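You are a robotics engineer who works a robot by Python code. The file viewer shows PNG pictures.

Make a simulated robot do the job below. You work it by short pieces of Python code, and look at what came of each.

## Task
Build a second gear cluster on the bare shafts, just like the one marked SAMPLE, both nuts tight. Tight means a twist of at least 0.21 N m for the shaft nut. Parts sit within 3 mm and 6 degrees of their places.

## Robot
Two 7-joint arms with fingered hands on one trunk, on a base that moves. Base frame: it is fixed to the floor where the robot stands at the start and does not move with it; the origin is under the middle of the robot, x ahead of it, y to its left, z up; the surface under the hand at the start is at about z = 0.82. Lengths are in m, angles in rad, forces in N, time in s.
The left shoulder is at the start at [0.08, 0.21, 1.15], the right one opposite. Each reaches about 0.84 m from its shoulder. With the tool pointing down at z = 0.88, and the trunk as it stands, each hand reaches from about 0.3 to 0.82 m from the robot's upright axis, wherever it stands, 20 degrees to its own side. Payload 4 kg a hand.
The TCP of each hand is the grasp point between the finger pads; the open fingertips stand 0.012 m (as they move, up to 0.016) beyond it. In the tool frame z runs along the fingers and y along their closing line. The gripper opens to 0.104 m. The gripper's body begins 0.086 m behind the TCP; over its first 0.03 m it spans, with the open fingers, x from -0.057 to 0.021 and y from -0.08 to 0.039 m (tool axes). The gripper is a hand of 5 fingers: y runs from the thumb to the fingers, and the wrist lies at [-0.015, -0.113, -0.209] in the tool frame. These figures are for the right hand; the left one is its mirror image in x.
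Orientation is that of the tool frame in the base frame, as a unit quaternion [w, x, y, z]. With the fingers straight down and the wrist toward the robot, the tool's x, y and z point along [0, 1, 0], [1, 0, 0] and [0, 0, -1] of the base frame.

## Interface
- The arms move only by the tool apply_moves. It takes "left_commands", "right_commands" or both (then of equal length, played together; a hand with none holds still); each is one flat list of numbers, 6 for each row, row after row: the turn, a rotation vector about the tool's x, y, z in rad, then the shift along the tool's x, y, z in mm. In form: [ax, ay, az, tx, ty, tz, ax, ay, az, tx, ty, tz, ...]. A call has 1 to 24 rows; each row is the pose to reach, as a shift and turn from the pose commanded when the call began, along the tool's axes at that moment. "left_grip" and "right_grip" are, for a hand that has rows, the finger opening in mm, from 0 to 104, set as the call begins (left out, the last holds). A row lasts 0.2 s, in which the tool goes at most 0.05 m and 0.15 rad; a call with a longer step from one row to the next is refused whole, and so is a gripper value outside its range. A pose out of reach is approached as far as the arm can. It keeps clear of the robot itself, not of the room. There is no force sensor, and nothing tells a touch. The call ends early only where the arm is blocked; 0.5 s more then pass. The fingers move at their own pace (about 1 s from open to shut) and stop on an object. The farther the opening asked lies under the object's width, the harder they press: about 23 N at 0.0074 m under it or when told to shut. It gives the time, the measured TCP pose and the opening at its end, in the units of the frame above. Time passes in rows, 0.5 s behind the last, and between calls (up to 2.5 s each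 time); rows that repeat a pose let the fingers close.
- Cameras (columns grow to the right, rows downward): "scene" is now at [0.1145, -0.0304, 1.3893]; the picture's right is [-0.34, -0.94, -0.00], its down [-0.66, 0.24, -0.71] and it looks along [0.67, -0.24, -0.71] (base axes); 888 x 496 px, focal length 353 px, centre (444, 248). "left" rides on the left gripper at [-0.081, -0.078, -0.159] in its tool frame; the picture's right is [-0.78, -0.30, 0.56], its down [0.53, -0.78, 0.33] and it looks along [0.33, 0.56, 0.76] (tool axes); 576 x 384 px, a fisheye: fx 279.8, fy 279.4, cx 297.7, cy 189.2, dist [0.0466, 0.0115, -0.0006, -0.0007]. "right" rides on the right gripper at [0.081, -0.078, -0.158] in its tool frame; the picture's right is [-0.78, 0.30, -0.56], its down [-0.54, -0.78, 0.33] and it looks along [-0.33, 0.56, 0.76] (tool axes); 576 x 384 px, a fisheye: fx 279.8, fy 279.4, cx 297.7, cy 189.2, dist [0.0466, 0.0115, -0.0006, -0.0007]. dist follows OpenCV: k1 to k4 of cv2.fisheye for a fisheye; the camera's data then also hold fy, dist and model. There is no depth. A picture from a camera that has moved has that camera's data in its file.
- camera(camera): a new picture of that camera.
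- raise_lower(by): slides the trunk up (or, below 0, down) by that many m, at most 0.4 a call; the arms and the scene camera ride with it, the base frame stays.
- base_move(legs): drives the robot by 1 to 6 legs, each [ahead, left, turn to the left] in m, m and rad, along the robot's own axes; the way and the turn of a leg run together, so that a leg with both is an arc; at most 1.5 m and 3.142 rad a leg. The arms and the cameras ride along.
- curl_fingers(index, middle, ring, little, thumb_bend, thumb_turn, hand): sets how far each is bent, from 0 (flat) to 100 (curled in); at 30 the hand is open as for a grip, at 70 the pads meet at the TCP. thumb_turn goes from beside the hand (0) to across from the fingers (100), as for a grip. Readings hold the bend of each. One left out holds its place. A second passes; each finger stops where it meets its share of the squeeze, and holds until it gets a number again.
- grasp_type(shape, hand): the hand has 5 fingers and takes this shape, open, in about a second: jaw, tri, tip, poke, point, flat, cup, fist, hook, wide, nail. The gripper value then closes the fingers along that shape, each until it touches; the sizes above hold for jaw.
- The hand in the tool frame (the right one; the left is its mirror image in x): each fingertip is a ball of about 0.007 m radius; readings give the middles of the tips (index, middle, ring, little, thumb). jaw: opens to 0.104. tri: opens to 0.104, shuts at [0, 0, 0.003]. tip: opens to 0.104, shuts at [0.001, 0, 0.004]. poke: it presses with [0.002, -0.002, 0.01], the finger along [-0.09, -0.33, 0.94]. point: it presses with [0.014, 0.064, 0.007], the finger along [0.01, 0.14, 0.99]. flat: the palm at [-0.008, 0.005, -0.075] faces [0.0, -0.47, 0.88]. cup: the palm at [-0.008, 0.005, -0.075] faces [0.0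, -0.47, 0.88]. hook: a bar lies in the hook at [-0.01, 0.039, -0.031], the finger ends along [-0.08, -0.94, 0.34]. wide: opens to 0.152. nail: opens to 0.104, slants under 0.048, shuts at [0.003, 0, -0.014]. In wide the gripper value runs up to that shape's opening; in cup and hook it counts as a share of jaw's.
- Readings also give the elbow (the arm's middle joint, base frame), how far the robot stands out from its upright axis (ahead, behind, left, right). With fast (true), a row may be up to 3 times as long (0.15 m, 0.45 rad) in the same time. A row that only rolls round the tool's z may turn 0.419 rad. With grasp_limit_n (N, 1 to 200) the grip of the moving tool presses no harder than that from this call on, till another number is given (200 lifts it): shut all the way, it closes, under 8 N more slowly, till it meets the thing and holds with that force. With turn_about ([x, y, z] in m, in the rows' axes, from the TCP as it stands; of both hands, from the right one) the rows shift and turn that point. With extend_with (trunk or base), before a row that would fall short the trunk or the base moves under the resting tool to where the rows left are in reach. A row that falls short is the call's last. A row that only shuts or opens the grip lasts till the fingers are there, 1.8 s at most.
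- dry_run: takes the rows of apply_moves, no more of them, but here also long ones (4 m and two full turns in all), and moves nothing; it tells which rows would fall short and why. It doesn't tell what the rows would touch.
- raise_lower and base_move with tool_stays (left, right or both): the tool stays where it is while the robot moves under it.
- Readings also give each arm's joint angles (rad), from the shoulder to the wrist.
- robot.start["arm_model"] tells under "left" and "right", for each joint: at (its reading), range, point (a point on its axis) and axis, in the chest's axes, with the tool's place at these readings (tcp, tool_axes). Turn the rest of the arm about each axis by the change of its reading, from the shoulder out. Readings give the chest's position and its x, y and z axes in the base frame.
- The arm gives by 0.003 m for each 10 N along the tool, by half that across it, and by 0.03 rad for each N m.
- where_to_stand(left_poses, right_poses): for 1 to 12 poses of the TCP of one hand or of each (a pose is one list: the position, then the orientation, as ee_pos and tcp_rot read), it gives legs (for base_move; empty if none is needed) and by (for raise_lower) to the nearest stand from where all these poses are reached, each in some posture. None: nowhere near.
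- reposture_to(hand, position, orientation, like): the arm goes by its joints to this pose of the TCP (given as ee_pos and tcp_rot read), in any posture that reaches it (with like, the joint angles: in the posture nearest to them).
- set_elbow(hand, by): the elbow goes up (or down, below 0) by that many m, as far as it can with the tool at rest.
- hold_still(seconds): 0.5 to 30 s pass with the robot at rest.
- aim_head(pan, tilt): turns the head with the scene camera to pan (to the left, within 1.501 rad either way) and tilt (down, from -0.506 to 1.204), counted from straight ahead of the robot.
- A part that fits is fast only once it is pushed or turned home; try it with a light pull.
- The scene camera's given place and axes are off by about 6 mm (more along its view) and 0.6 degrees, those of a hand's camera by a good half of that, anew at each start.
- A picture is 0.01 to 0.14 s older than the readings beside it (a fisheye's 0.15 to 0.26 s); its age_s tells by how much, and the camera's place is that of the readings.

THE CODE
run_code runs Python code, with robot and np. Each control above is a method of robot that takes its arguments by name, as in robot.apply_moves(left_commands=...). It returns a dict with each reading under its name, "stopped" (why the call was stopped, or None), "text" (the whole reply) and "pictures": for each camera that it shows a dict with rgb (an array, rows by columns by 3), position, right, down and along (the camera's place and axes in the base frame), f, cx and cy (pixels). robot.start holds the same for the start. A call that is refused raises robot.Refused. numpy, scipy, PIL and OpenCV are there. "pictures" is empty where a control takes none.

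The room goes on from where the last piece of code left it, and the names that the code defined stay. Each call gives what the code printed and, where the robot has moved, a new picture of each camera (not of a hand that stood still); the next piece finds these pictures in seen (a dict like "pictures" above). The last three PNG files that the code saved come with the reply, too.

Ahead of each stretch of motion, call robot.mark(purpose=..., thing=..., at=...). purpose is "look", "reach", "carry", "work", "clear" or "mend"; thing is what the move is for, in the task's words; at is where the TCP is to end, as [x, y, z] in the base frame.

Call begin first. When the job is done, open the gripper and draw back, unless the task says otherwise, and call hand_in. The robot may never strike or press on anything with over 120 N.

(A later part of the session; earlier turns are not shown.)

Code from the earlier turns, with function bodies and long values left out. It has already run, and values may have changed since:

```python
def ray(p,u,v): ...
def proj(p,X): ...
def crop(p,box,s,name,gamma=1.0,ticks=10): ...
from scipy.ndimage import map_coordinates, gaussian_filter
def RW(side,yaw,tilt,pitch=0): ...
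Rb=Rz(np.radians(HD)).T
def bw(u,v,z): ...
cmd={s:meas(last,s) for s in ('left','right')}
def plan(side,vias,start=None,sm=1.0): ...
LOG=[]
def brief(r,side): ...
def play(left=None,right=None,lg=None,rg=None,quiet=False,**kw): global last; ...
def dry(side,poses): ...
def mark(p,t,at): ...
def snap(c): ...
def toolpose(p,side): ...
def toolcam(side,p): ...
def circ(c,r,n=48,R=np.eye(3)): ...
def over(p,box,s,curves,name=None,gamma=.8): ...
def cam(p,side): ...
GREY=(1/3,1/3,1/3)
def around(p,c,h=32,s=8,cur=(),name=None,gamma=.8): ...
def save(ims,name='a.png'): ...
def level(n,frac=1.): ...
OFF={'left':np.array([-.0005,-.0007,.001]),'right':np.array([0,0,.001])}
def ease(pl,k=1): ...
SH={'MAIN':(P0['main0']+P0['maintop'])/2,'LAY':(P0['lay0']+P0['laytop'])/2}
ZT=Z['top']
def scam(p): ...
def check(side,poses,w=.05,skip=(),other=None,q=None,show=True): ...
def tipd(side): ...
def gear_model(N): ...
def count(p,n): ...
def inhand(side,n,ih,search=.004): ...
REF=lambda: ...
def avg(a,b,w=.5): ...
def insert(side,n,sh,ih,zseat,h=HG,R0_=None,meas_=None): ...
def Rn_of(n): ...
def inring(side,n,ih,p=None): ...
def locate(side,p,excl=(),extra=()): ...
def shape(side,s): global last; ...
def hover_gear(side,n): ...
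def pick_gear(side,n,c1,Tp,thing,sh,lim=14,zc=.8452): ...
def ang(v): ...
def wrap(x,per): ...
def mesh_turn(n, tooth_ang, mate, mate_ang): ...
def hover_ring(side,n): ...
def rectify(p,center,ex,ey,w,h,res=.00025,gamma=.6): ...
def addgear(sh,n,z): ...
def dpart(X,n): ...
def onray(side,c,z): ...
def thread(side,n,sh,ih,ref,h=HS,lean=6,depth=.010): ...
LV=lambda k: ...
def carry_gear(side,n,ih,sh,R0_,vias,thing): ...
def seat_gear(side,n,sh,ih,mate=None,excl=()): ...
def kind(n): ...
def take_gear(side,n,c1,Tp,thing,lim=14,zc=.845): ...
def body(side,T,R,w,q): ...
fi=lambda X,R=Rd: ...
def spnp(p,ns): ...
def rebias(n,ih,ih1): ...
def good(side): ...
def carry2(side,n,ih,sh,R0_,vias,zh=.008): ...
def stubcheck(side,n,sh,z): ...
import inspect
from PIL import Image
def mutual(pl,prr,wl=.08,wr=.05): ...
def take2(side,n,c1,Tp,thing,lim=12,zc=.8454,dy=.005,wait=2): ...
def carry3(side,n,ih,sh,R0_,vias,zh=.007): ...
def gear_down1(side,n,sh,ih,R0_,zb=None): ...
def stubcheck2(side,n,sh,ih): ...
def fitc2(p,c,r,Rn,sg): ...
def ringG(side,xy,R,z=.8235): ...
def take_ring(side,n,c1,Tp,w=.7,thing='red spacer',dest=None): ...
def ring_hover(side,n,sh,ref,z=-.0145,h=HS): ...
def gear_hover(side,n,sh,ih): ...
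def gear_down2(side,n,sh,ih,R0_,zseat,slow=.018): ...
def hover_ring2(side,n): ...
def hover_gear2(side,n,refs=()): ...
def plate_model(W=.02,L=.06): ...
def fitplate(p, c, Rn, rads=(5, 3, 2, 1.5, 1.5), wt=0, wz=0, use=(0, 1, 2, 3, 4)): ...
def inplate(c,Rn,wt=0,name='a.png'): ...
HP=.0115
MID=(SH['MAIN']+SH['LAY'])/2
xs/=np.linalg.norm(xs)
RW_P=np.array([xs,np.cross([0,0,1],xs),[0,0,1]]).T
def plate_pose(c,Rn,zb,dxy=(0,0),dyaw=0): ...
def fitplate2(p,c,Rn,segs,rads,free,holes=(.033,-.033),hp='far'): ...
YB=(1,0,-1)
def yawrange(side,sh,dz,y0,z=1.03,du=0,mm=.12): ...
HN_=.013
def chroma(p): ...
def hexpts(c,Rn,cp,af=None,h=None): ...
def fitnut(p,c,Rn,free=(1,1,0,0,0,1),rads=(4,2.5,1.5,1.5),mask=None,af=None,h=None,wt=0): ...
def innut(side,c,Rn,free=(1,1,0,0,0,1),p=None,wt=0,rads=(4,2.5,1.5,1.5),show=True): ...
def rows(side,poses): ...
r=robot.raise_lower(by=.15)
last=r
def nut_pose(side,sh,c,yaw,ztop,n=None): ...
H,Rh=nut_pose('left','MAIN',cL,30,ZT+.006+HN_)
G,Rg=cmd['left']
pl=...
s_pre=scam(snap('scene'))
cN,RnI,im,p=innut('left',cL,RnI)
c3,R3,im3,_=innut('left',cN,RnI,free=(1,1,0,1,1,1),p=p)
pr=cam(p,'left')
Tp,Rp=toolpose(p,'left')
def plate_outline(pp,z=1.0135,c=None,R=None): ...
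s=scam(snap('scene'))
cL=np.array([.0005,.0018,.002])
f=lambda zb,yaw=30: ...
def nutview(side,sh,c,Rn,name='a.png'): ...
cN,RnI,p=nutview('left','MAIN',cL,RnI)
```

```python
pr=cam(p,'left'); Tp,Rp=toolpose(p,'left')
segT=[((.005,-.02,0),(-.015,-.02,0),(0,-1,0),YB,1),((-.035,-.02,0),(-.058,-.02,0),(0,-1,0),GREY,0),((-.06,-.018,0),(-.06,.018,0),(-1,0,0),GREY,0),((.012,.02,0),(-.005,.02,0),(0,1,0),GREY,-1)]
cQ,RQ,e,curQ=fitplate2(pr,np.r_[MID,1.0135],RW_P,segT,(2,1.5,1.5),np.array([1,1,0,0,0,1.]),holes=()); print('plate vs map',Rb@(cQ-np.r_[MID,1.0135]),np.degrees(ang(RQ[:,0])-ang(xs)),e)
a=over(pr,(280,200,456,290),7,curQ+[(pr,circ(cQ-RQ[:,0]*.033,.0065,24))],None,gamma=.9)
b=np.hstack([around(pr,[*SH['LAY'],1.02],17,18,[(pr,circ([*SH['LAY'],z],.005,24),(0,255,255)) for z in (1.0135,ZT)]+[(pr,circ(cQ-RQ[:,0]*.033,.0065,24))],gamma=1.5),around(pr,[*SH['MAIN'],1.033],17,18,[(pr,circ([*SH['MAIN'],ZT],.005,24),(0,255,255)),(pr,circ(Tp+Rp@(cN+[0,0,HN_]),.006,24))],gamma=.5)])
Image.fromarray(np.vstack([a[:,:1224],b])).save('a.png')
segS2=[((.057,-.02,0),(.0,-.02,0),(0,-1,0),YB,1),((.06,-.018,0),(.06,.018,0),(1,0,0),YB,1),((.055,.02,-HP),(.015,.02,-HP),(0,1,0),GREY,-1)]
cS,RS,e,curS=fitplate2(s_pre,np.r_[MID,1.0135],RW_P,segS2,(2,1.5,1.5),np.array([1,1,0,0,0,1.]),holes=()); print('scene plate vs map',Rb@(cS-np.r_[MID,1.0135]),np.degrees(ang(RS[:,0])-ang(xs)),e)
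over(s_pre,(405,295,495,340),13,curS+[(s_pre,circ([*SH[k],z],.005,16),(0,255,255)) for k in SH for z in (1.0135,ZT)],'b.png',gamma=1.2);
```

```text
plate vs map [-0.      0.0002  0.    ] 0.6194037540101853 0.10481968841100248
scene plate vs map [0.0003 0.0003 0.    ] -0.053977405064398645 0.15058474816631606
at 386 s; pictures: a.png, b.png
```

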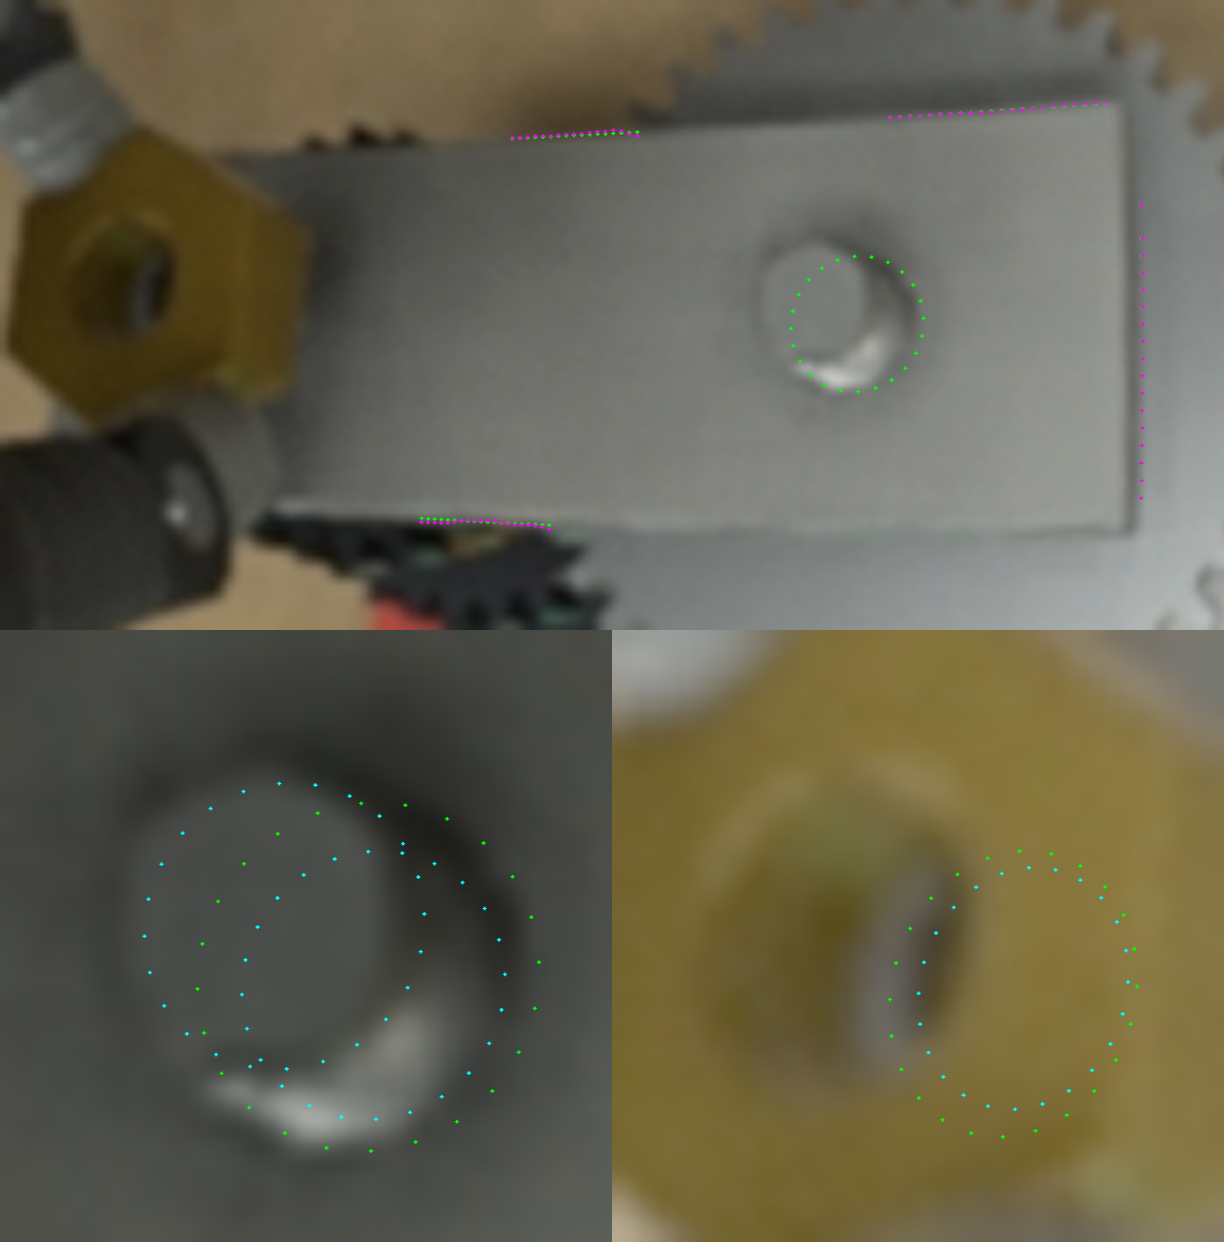

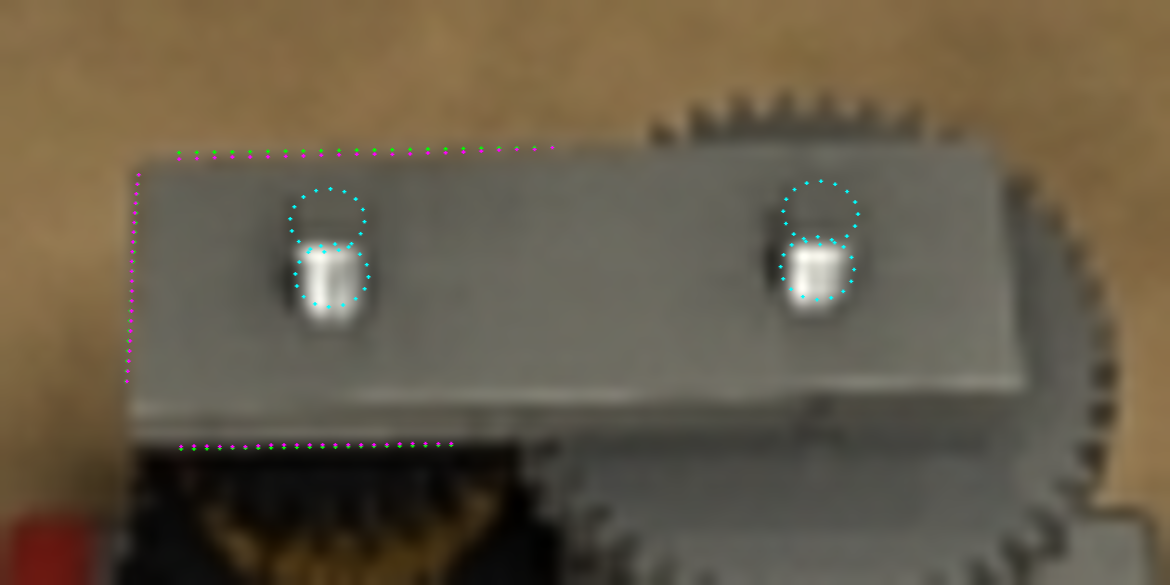

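```python
OFF['left']=OFF['left']+bw(0,-.001,0)
play(left=ease(plan('left',[(*f(ZT-.006),.0015)]),2)); print(tipd('left'))
cN,RnI,p=nutview('left','MAIN',cL,RnI); c3,R3,im3,_=innut('left',cN,RnI,free=(1,1,1,0,0,1),p=p)
```

```text
left t 387.4 pos [ 0.5996 -0.0999  1.0365] d_mm [ 1.4  0.1 -0.5] drot [ 0.16  0.02 -0.28] grip 0.0229 
  tips [-0.0002, 0.0196, 0.0038] [0.0002, -0.0194, 0.0026] q [0.187, 1.545, -1.752, 1.782, 0.955, -1.745, 2.117] elbow(b) [0.5201 0.3584 1.2998] chest z 1.3023  
0.039020507428786724
nut in hand [0.6 1.9 2. ] axis [0. 0.] flat vs pinch 1.1 (0.17, 43)
off [-2.  -0.9  1. ] nut top - stub top [1.8 0.6 7. ]
nut in hand [1.7 2.7 4. ] axis [0. 0.] flat vs pinch -0.1 (0.15, 43)
at 387 s; pictures: scene, a.png
```

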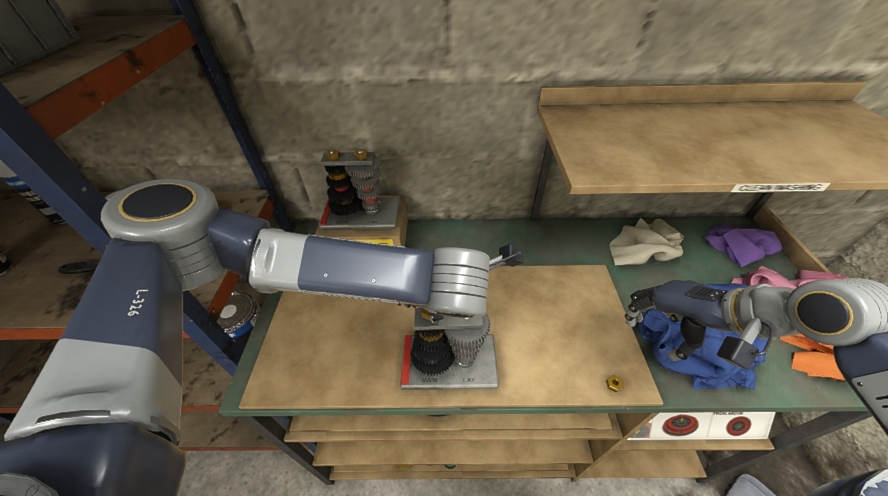

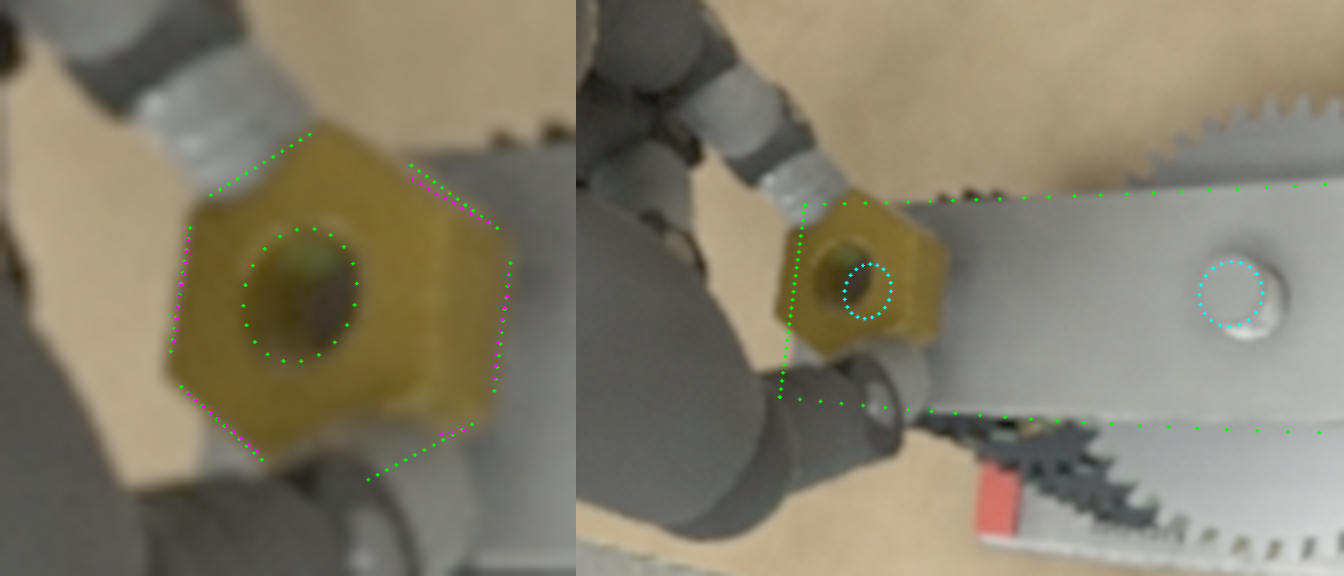

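```python
OFF['left']=OFF['left']+[-.0007,0,0]
play(left=ease(plan('left',[(*f(ZT-.009),.0015)]),2)); print(tipd('left'))
cN,RnI,p=nutview('left','MAIN',cL,RnI); c3,R3,im3,_=innut('left',cN,RnI,free=(1,1,1,0,0,1),p=p)
```

```text
left t 388.7 pos [ 0.5982 -0.0982  1.0334] d_mm [ 0.7  1.8 -0.6] drot [ 0.16  0.02 -0.28] grip 0.0214 
  tips [-0.0002, 0.0196, 0.0038] [0.0002, -0.0194, 0.0026] q [0.183, 1.536, -1.759, 1.778, 0.946, -1.744, 2.124] elbow(b) [0.5186 0.3543 1.2965] chest z 1.3014  
0.039020507428786724
nut in hand [0.5 2.  2. ] axis [0. 0.] flat vs pinch -0.5 (0.15, 42)
off [-3.7 -0.1  1.9] nut top - stub top [ 3.  -0.2  3.1]
nut in hand [1.6 2.8 4. ] axis [0. 0.] flat vs pinch -1.3 (0.13, 42)
at 389 s; pictures: scene, left, a.png
```

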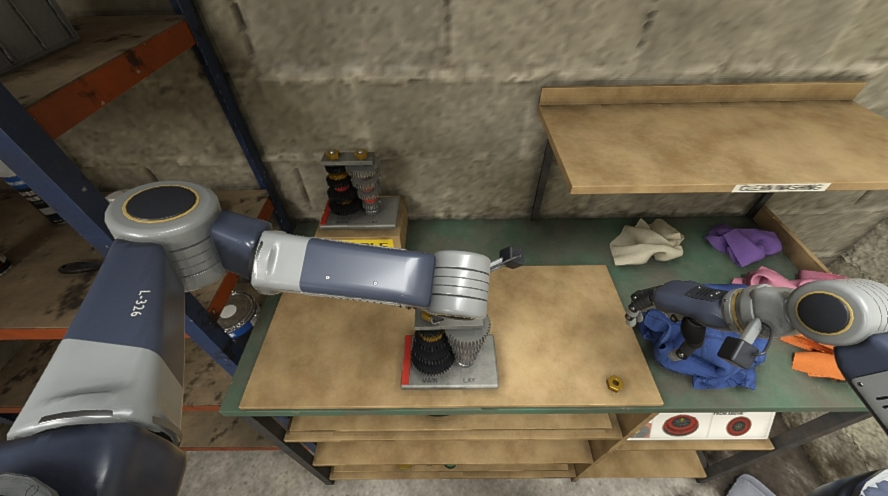

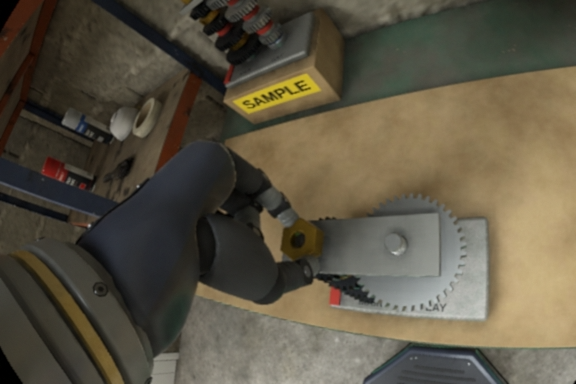

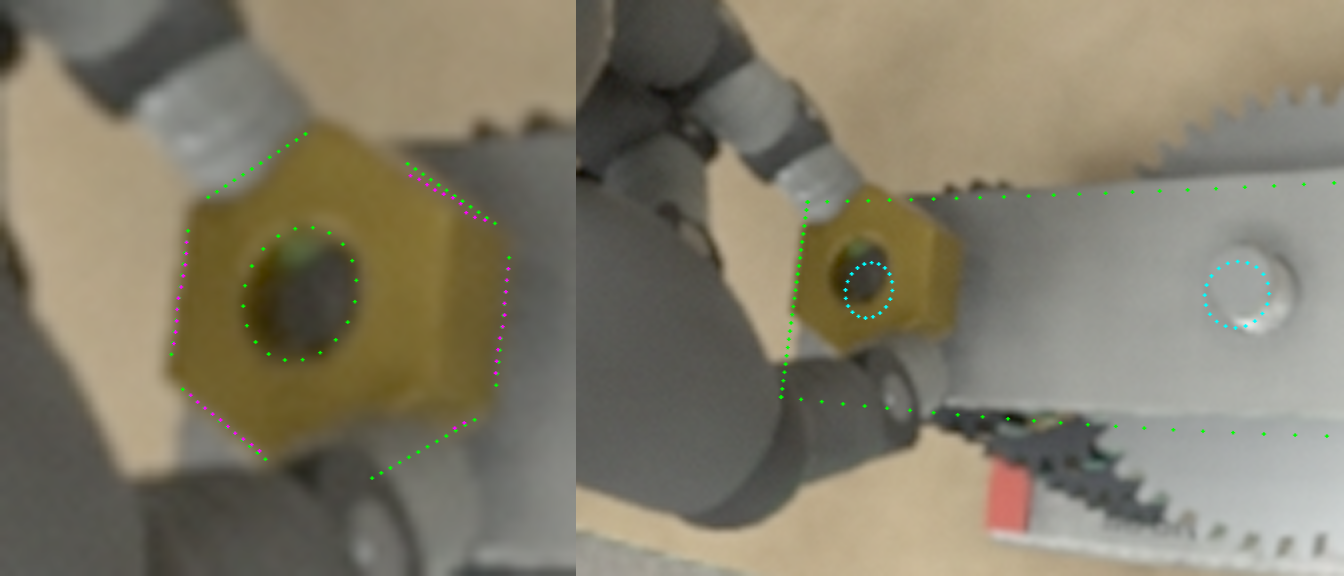

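```python
OFF['left']=np.array([-.0003,-.0002,.001])
def turn_rows(side,sh,c,y0,y1,z0,z1,step=.22):
    n=int(np.ceil(abs(np.radians(y1-y0))/step))+1; u=np.linspace(0,1,n+1)[1:]
    w=np.ones(n); w[[0,-1]]=.5; u=np.cumsum(w)/w.sum()
    return [nut_pose(side,sh,c,y0+(y1-y0)*k,z0+(z1-z0)*k) for k in u]
zt0=ZT-.009+HN_
pl=[nut_pose('left','MAIN',cL,30,zt0-.001),nut_pose('left','MAIN',cL,30,zt0-.002)]+turn_rows('left','MAIN',cL,30,-90,zt0-.002,zt0-.0025)
try:
    play(left=ease(pl,1))
except robot.Refused as e: print('refused',e)
print(tipd('left'),last["left joints allow a turn about the tool's z of"] if "left joints allow a turn about the tool's z of" in last else '')
cN,RnI,p=nutview('left','MAIN',cL,RnI); c3,R3,im3,_=innut('left',cN,RnI,free=(1,1,1,0,0,1),p=p)
s=snap('scene'); crop(s,(400,275,500,345),10,'c.png',gamma=.7);
```

```text
left t 391.7 pos [ 0.6027 -0.0984  1.0327] d_mm [ 2.8 -1.2  1.2] drot [-0.58 -0.02 -0.01] grip 0.0213 
  tips [0.0, 0.0203, 0.004] [-0.0009, -0.0178, 0.0029] q [0.634, 1.525, -1.737, 1.585, 1.983, -0.897, -0.815] elbow(b) [0.4559 0.4713 1.291 ] chest z 1.3001  
0.03812649997049296 [2.443, -0.349]
nut in hand [0.9 2.6 2. ] axis [0. 0.] flat vs pinch -3.0 (0.18, 42)
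off [-1.2  1.  -0.5] nut top - stub top [ 1.  -2.1  3.1]
nut in hand [0.6 2.3 1.5] axis [0. 0.] flat vs pinch -3.3 (0.18, 42)
at 392 s; pictures: scene, left, a.png, c.png
```

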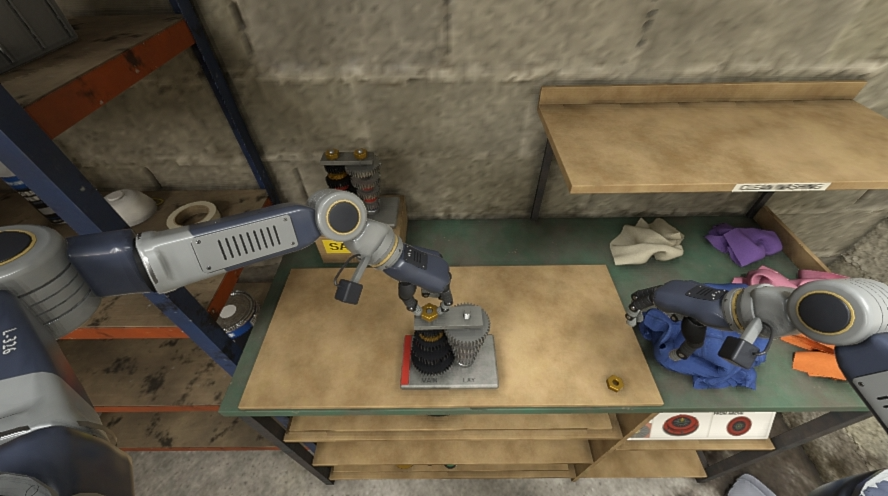

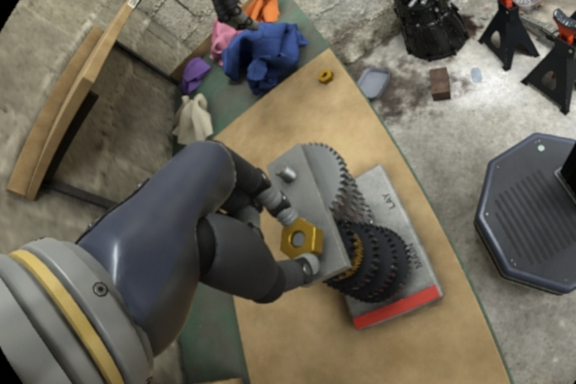

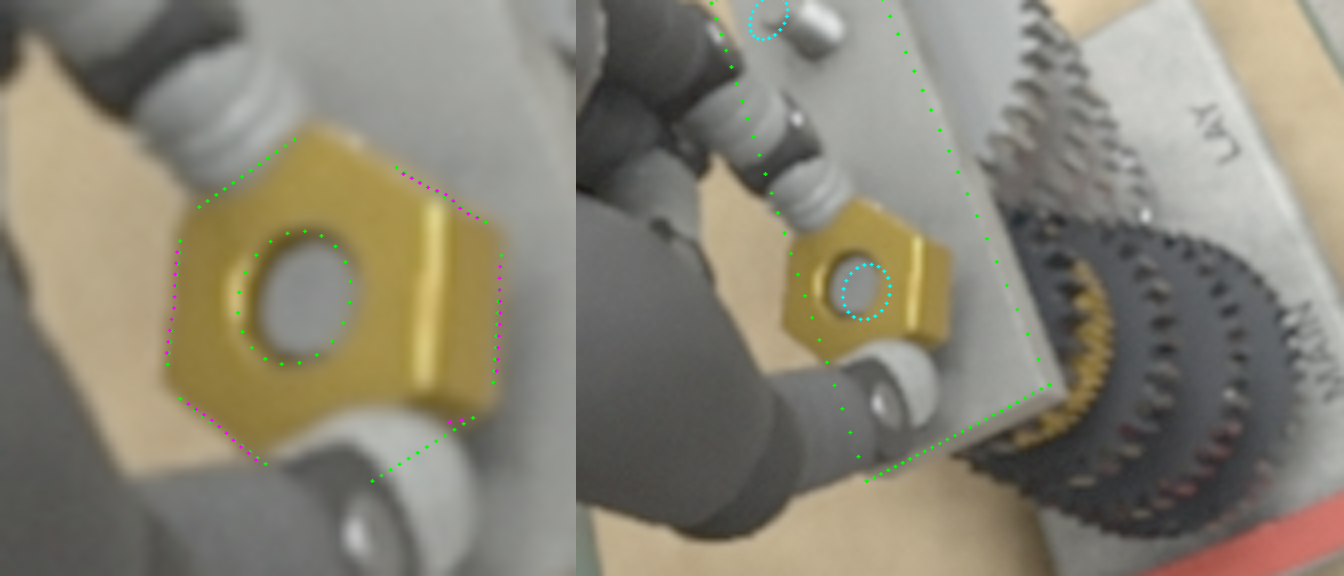

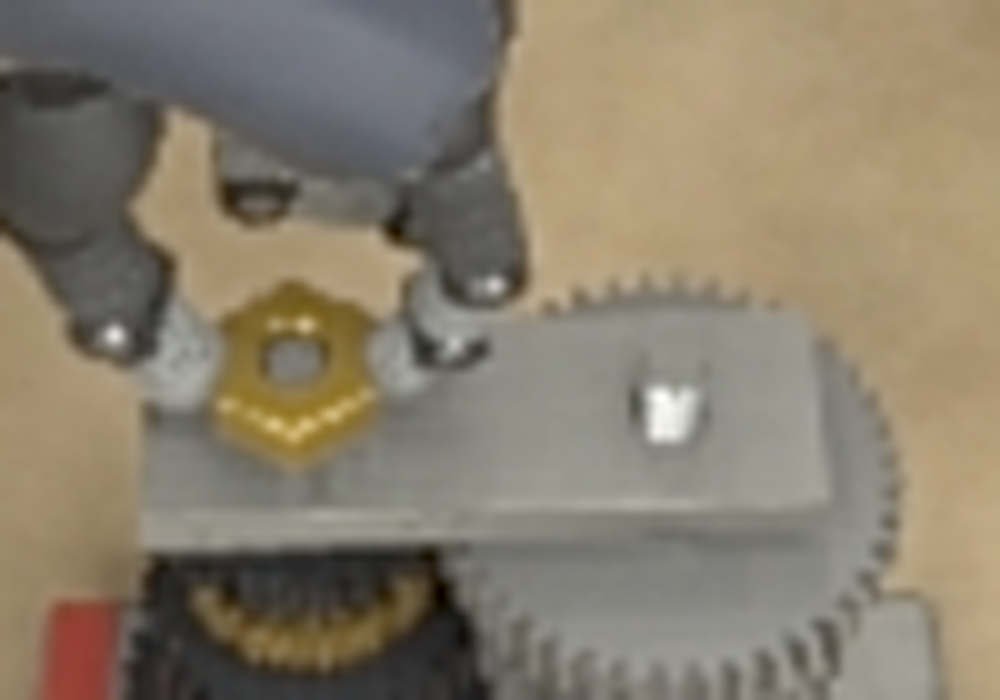

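```python
def stubdepth(side,p,c,Rn):
    tc=toolcam(side,p); q=chroma(tc); up=Rn[:,2]
    # grey disc: pixels of low chroma near the hole
    u0=proj(tc,c); yy,xx=np.mgrid[-12:12.01:.25,-12:12.01:.25]; U=np.c_[(xx+u0[0]).ravel(),(yy+u0[1]).ravel()]
    v=map_coordinates(q['rgb'][...,0],[U[:,1],U[:,0]],order=1); lo,hi=np.percentile(v,3),np.percentile(v,70); g=np.clip((hi-v)/(hi-lo),0,1)
    X=np.array([onz_(tc,u,c,up) for u in U[::1]]) if False else None
    d=rays(tc,U); o=tc['position']; best=[]
    Xh=o+d*(((c-o)@up)/(d@up))[:,None]; rh=np.linalg.norm(Xh-c,axis=1); m=rh<.0085
    for dep in np.arange(-.003,.0061,.0002):
        cs=c-up*dep; Xs=o+d*(((cs-o)@up)/(d@up))[:,None]; rs=np.linalg.norm(Xs-cs,axis=1)
        mod=np.clip((.0052-rs)/.0012+.5,0,1)
        if dep>0: mod=mod*np.clip((.0058-rh)/.0012+.5,0,1)
        else:
            for k in (.25,.5,.75,1.):
                c2=c-up*dep*(1-k); X2=o+d*(((c2-o)@up)/(d@up))[:,None]; mod=np.maximum(mod,np.clip((.0052-np.linalg.norm(X2-c2,axis=1))/.0012+.5,0,1))
        best.append((np.mean((mod-g)[m]**2),dep))
    return min(best)
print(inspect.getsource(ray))
rays=lambda p,U:np.array([ray(p,u) for u in U]) if np.ndim(ray(p,U[0]))==1 else None
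d0=stubdepth('left',p,cN,RnI); print('depth',d0)
zt1=zt0-.0025
pl=turn_rows('left','MAIN',cL,-90,-210,zt1,zt1-.0005,step=.25)
play(left=ease(pl,1)); print(tipd('left'),last.get("left joints allow a turn about the tool's z of"))
cN,RnI,p=nutview('left','MAIN',cL,RnI); print('depth',stubdepth('left',p,cN,RnI))
s=snap('scene'); crop(s,(400,275,500,345),10,'c.png',gamma=.7);
```

```text
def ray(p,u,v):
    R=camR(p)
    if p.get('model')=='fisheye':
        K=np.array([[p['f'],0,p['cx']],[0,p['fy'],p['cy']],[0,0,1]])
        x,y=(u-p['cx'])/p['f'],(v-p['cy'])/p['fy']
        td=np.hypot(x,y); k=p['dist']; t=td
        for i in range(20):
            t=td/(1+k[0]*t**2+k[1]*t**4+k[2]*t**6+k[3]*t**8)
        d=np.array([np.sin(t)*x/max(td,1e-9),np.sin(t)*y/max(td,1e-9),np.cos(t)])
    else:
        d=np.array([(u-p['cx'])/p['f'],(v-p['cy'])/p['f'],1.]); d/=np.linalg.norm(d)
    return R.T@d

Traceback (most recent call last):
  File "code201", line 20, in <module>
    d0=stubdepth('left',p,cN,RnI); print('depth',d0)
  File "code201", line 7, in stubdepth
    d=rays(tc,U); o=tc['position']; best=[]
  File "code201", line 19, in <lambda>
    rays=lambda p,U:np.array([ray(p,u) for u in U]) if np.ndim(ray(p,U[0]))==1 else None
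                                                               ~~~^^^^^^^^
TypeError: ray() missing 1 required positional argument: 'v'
at 392 s; pictures: none, as the robot has not moved
```

```python
rays=lambda p,U:np.array([ray(p,*u) for u in U])
d0=stubdepth('left',p,cN,RnI); print('depth',d0)
zt1=zt0-.0025
pl=turn_rows('left','MAIN',cL,-90,-210,zt1,zt1-.0005,step=.25)
dry('left',pl)
play(left=ease(pl,1)); print(tipd('left'),last.get("left joints allow a turn about the tool's z of"))
cN,RnI,p=nutview('left','MAIN',cL,RnI); print('depth',stubdepth('left',p,cN,RnI))
s=snap('scene'); crop(s,(400,275,500,345),10,'c.png',gamma=.7);
```

```text
depth (np.float64(0.03157048822176428), np.float64(0.0022000000000000023))
10 rows: every row is in reach
left fingertips at the last pose, as now bent (base frame): [[0.589, -0.085, 1.027], [0.597, -0.107, 1.089], [0.585, -0.119, 1.096], [0.577, -0.128, 1.101], [0.614, -0.113, 1.028]]
left t 394.0 pos [ 0.5994 -0.1006  1.0317] d_mm [-2.  -0.5  0.7] drot [-0.19  0.17  0.06] grip 0.0211 
  tips [-0.0009, 0.019, 0.0041] [0.0, -0.0193, 0.0033] q [-0.054, 1.518, -1.733, 0.874, 1.902, -2.002, -2.704] elbow(b) [0.529  0.2806 1.2904] chest z 1.3035  
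0.03831892482834037 [0.349, -2.443]
nut in hand [1.  1.3 2. ] axis [0. 0.] flat vs pinch -2.1 (0.21, 40)
off [-2.1  0.1  0.7] nut top - stub top [ 1.8 -1.   1.3]
depth (np.float64(0.02017056732675808), np.float64(0.0010000000000000018))
at 394 s; pictures: scene, left, a.png, c.png
```

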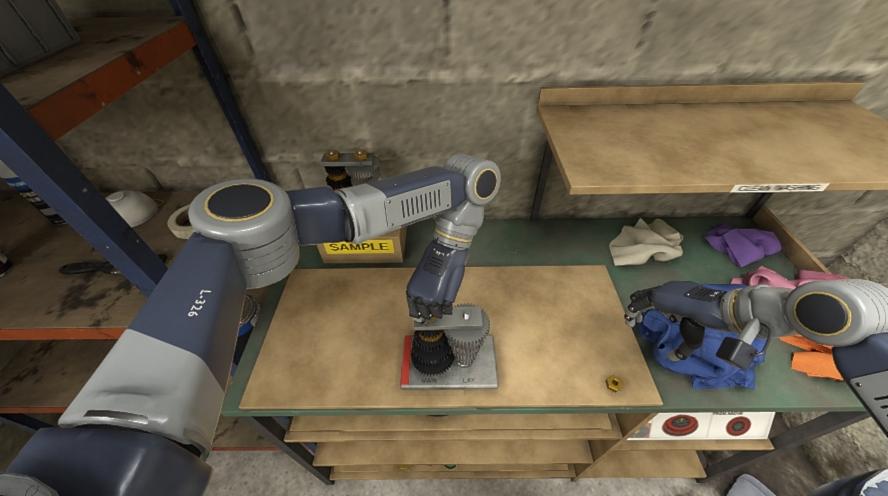

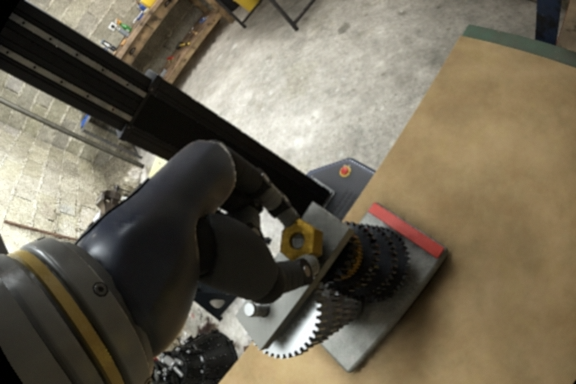

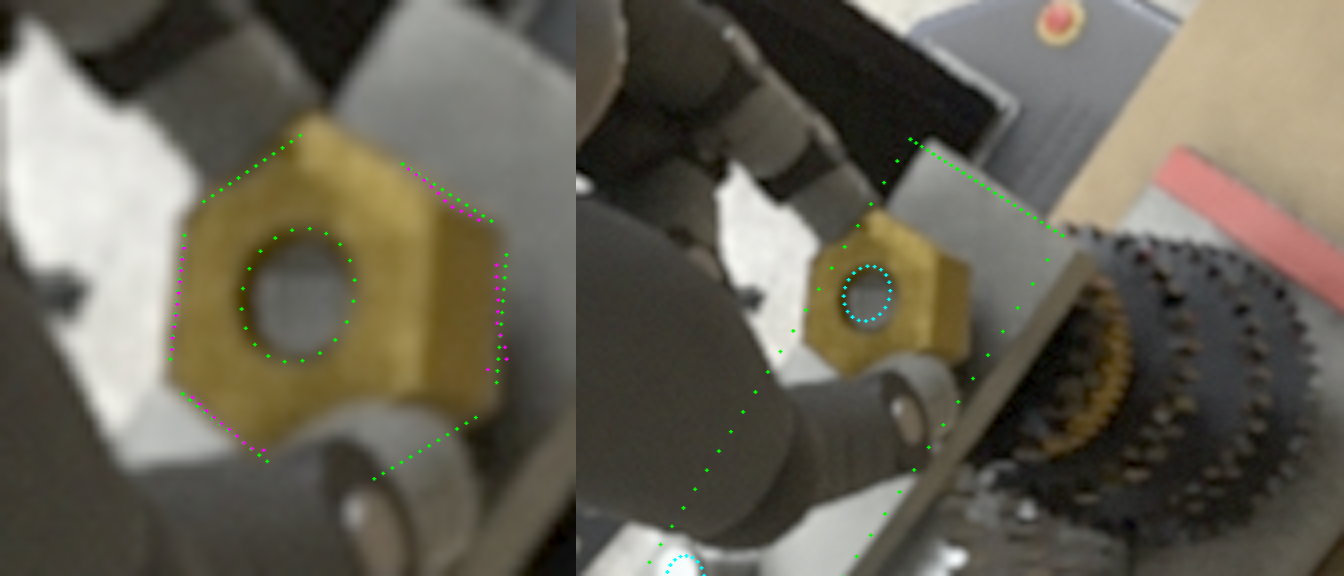

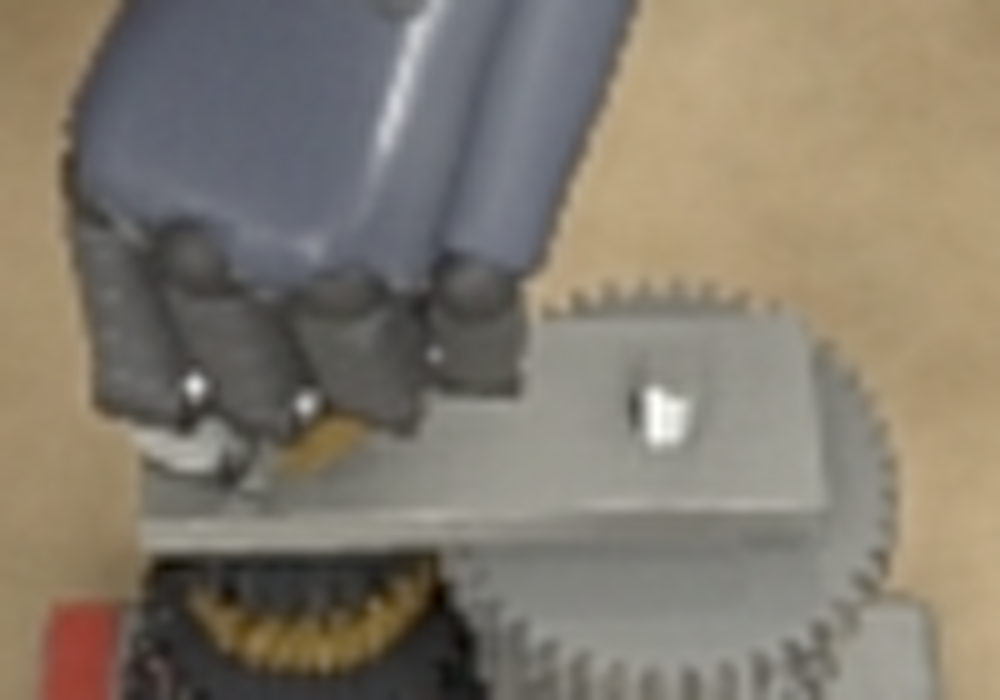

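```python
zt2=zt1-.0005
cL=np.array([.0003,.0008,.002]); OFF['left']=np.array([-.0005,-.0003,.001])
pl=[cmd['left']]+turn_rows('left','MAIN',cL,-210,32,zt2,zt2-.0003,step=.36)
mark('work','shaft nut',pl[-1][0])
play(left=ease(pl,1),lg=46); print(tipd('left'))
cN,RnI,p=nutview('left','MAIN',cN,RnI); print('depth',stubdepth('left',p,cN,RnI))
s=snap('scene'); crop(s,(400,275,500,345),10,'c.png',gamma=.7);
```

```text
left t 398.9 pos [ 0.5994 -0.0985  1.0312] d_mm [0.5 1.1 0.5] drot [0.   0.   0.01] grip 0.0451 
  tips [-0.0003, 0.0304, 0.0038] [0.0003, -0.0309, 0.0033] q [0.157, 1.634, -1.822, 1.768, 1.052, -1.688, 2.197] elbow(b) [0.5208 0.3445 1.3216] chest z 1.2944  
0.061304975328271685
nut in hand [0.2 1.1 2. ] axis [0. 0.] flat vs pinch 0.8 (0.24, 60)
off [-1.6 -1.3 -0.1] nut top - stub top [1.4 0.9 1.8]
depth (np.float64(0.02471480221938992), np.float64(0.0018000000000000021))
at 399 s; pictures: scene, left, a.png, c.png
```

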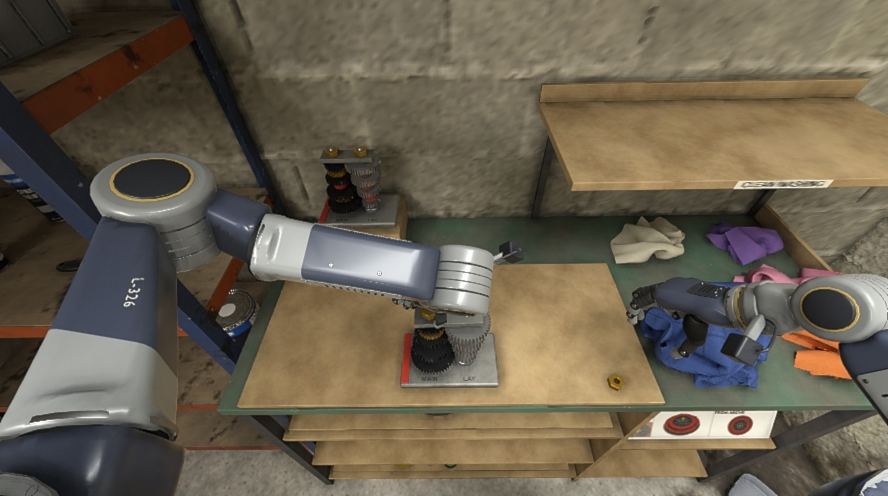

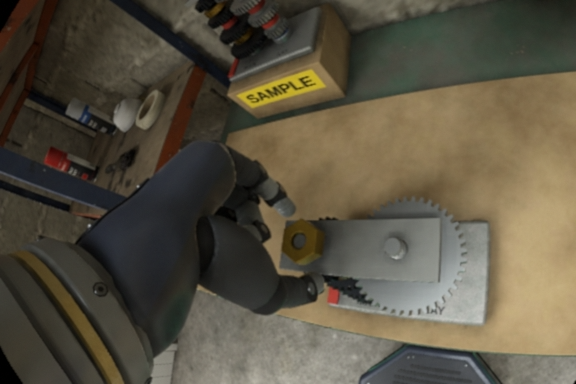

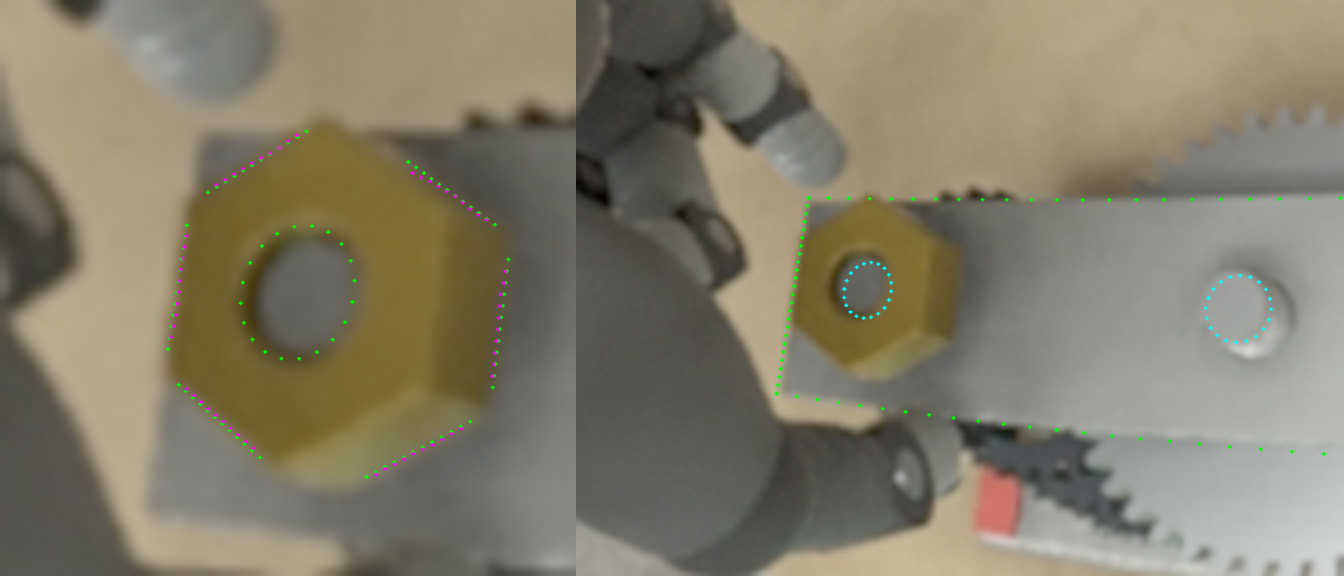

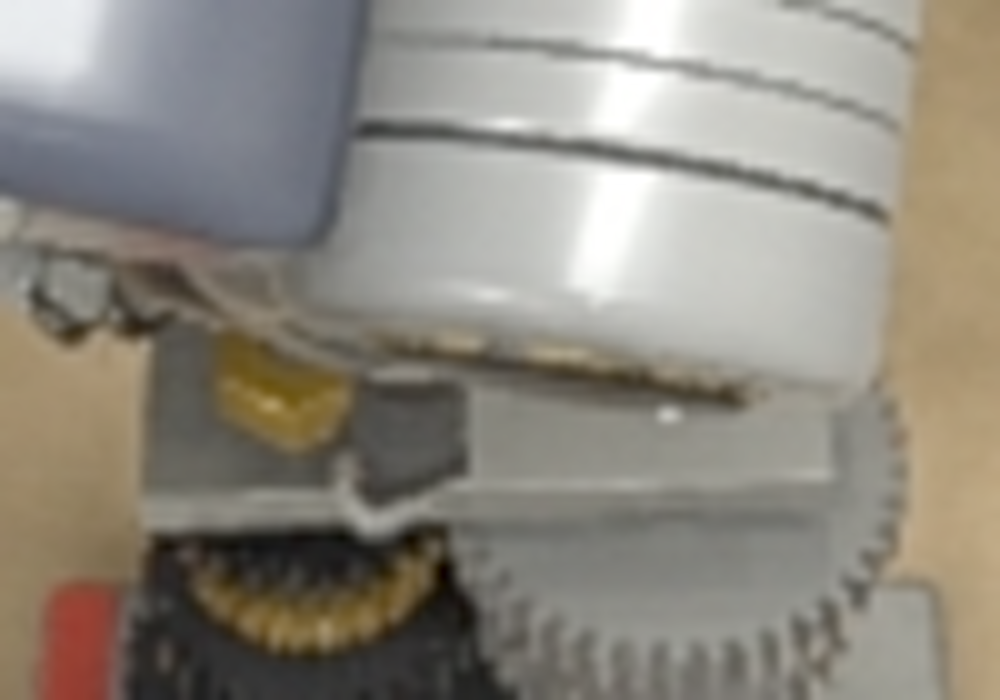

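```python
zt3=zt2-.0003-.0007; cL=np.array([.0003,.001,.002])
pl=[nut_pose('left','MAIN',cL,32,zt3)]*4+turn_rows('left','MAIN',cL,32,-88,zt3,zt3-.0005,step=.27)
play(left=ease(pl,1),lg=0,grasp_limit_n=13); print(tipd('left'))
cN,RnI,p=nutview('left','MAIN',cN,RnI); print('depth',stubdepth('left',p,cN,RnI))
s=snap('scene'); crop(s,(400,275,500,345),10,'c.png',gamma=.7);
```

```text
left t 403.2 pos [ 0.5988 -0.0991  1.0298] d_mm [-0.8 -1.   0.3] drot [-0.45  0.07 -0.04] grip 0.0197 
  tips [-0.0001, 0.0194, 0.0051] [0.001, -0.0184, 0.0034] q [0.637, 1.557, -1.747, 1.602, 1.995, -0.873, -0.77] elbow(b) [0.4564 0.4753 1.2907] chest z 1.2919  
0.03785419395522773
nut in hand [1.9 2.2 2. ] axis [0. 0.] flat vs pinch 0.8 (0.16, 41)
off [-0.7 -0.8  0.4] nut top - stub top [ 1.4 -1.1  0.1]
depth (np.float64(0.03136319459715632), np.float64(0.001400000000000002))
at 403 s; pictures: scene, left, a.png, c.png
```

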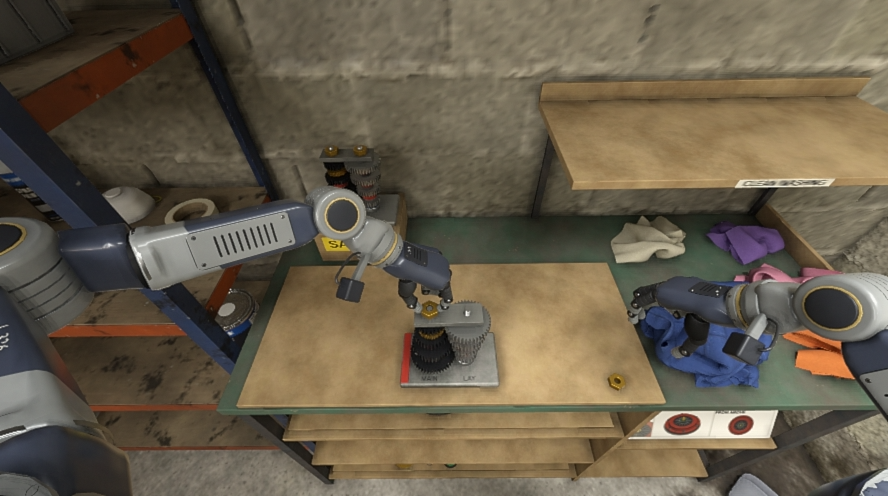

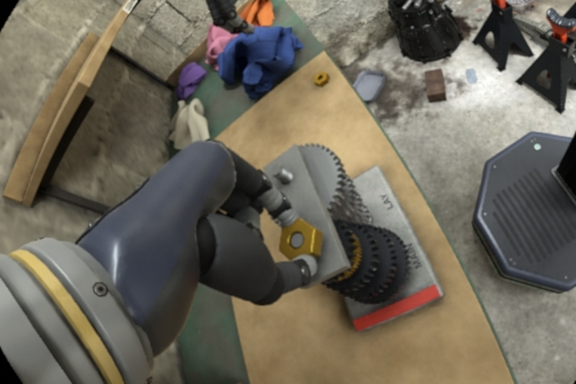

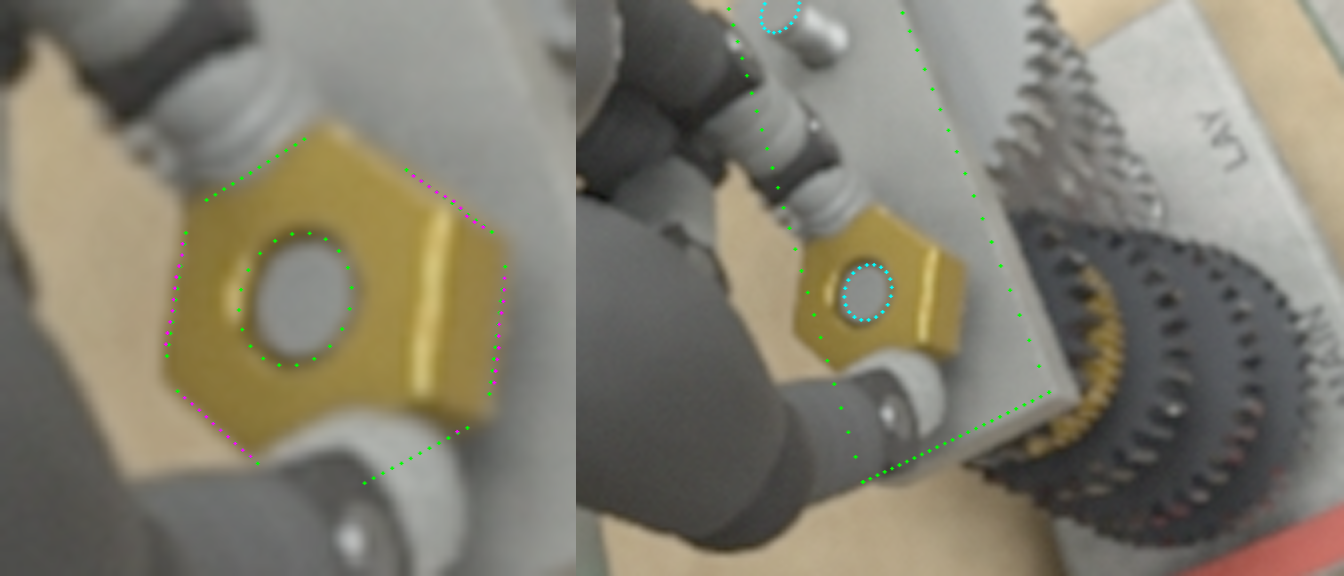

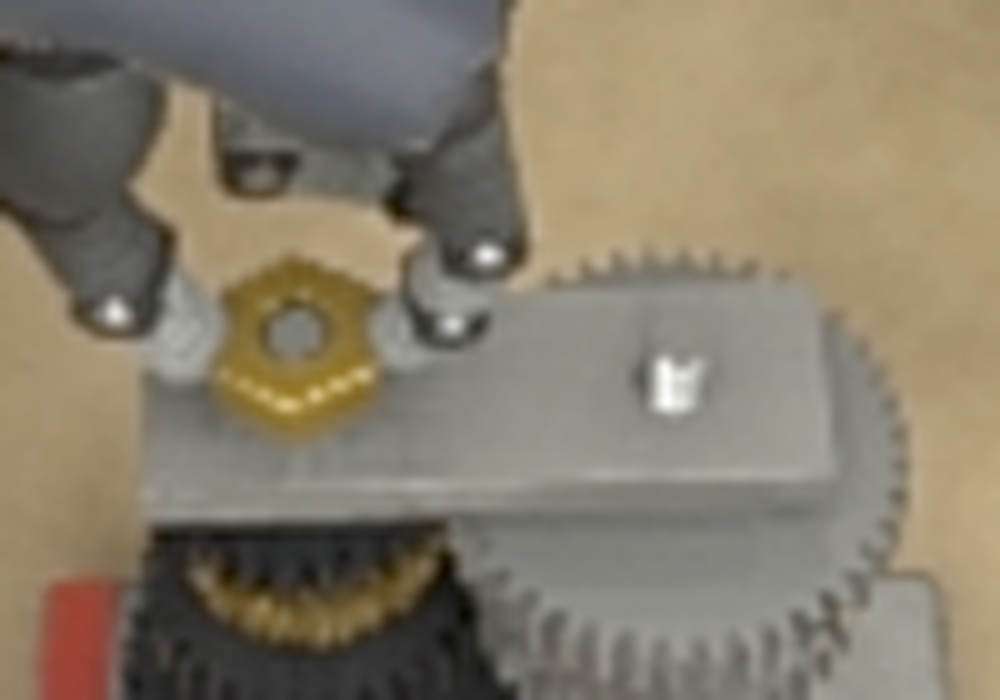

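```python
zt4=zt3-.0005
pl=turn_rows('left','MAIN',cL,-88,-208,zt4,zt4-.0003,step=.3)
play(left=ease(pl,1)); print(tipd('left'))
cN,RnI,p=nutview('left','MAIN',cN,RnI); print('depth',stubdepth('left',p,cN,RnI))
```

```text
left t 405.1 pos [ 0.6007 -0.1006  1.0301] d_mm [ 0.2 -0.9  0.9] drot [-0.17  0.43 -0.08] grip 0.0197 
  tips [0.0, 0.0185, 0.0038] [-0.0005, -0.019, 0.0028] q [-0.045, 1.534, -1.738, 0.878, 1.937, -2.004, -2.674] elbow(b) [0.5277 0.2849 1.287 ] chest z 1.294  
0.037516662964608136
nut in hand [1.1 1.1 2. ] axis [0. 0.] flat vs pinch -1.7 (0.25, 38)
off [-0.7 -0.4 -0. ] nut top - stub top [-0.5 -0.3  0.3]
depth (np.float64(0.018119845068467918), np.float64(-0.0001999999999999988))
at 405 s; pictures: scene, left, a.png
```

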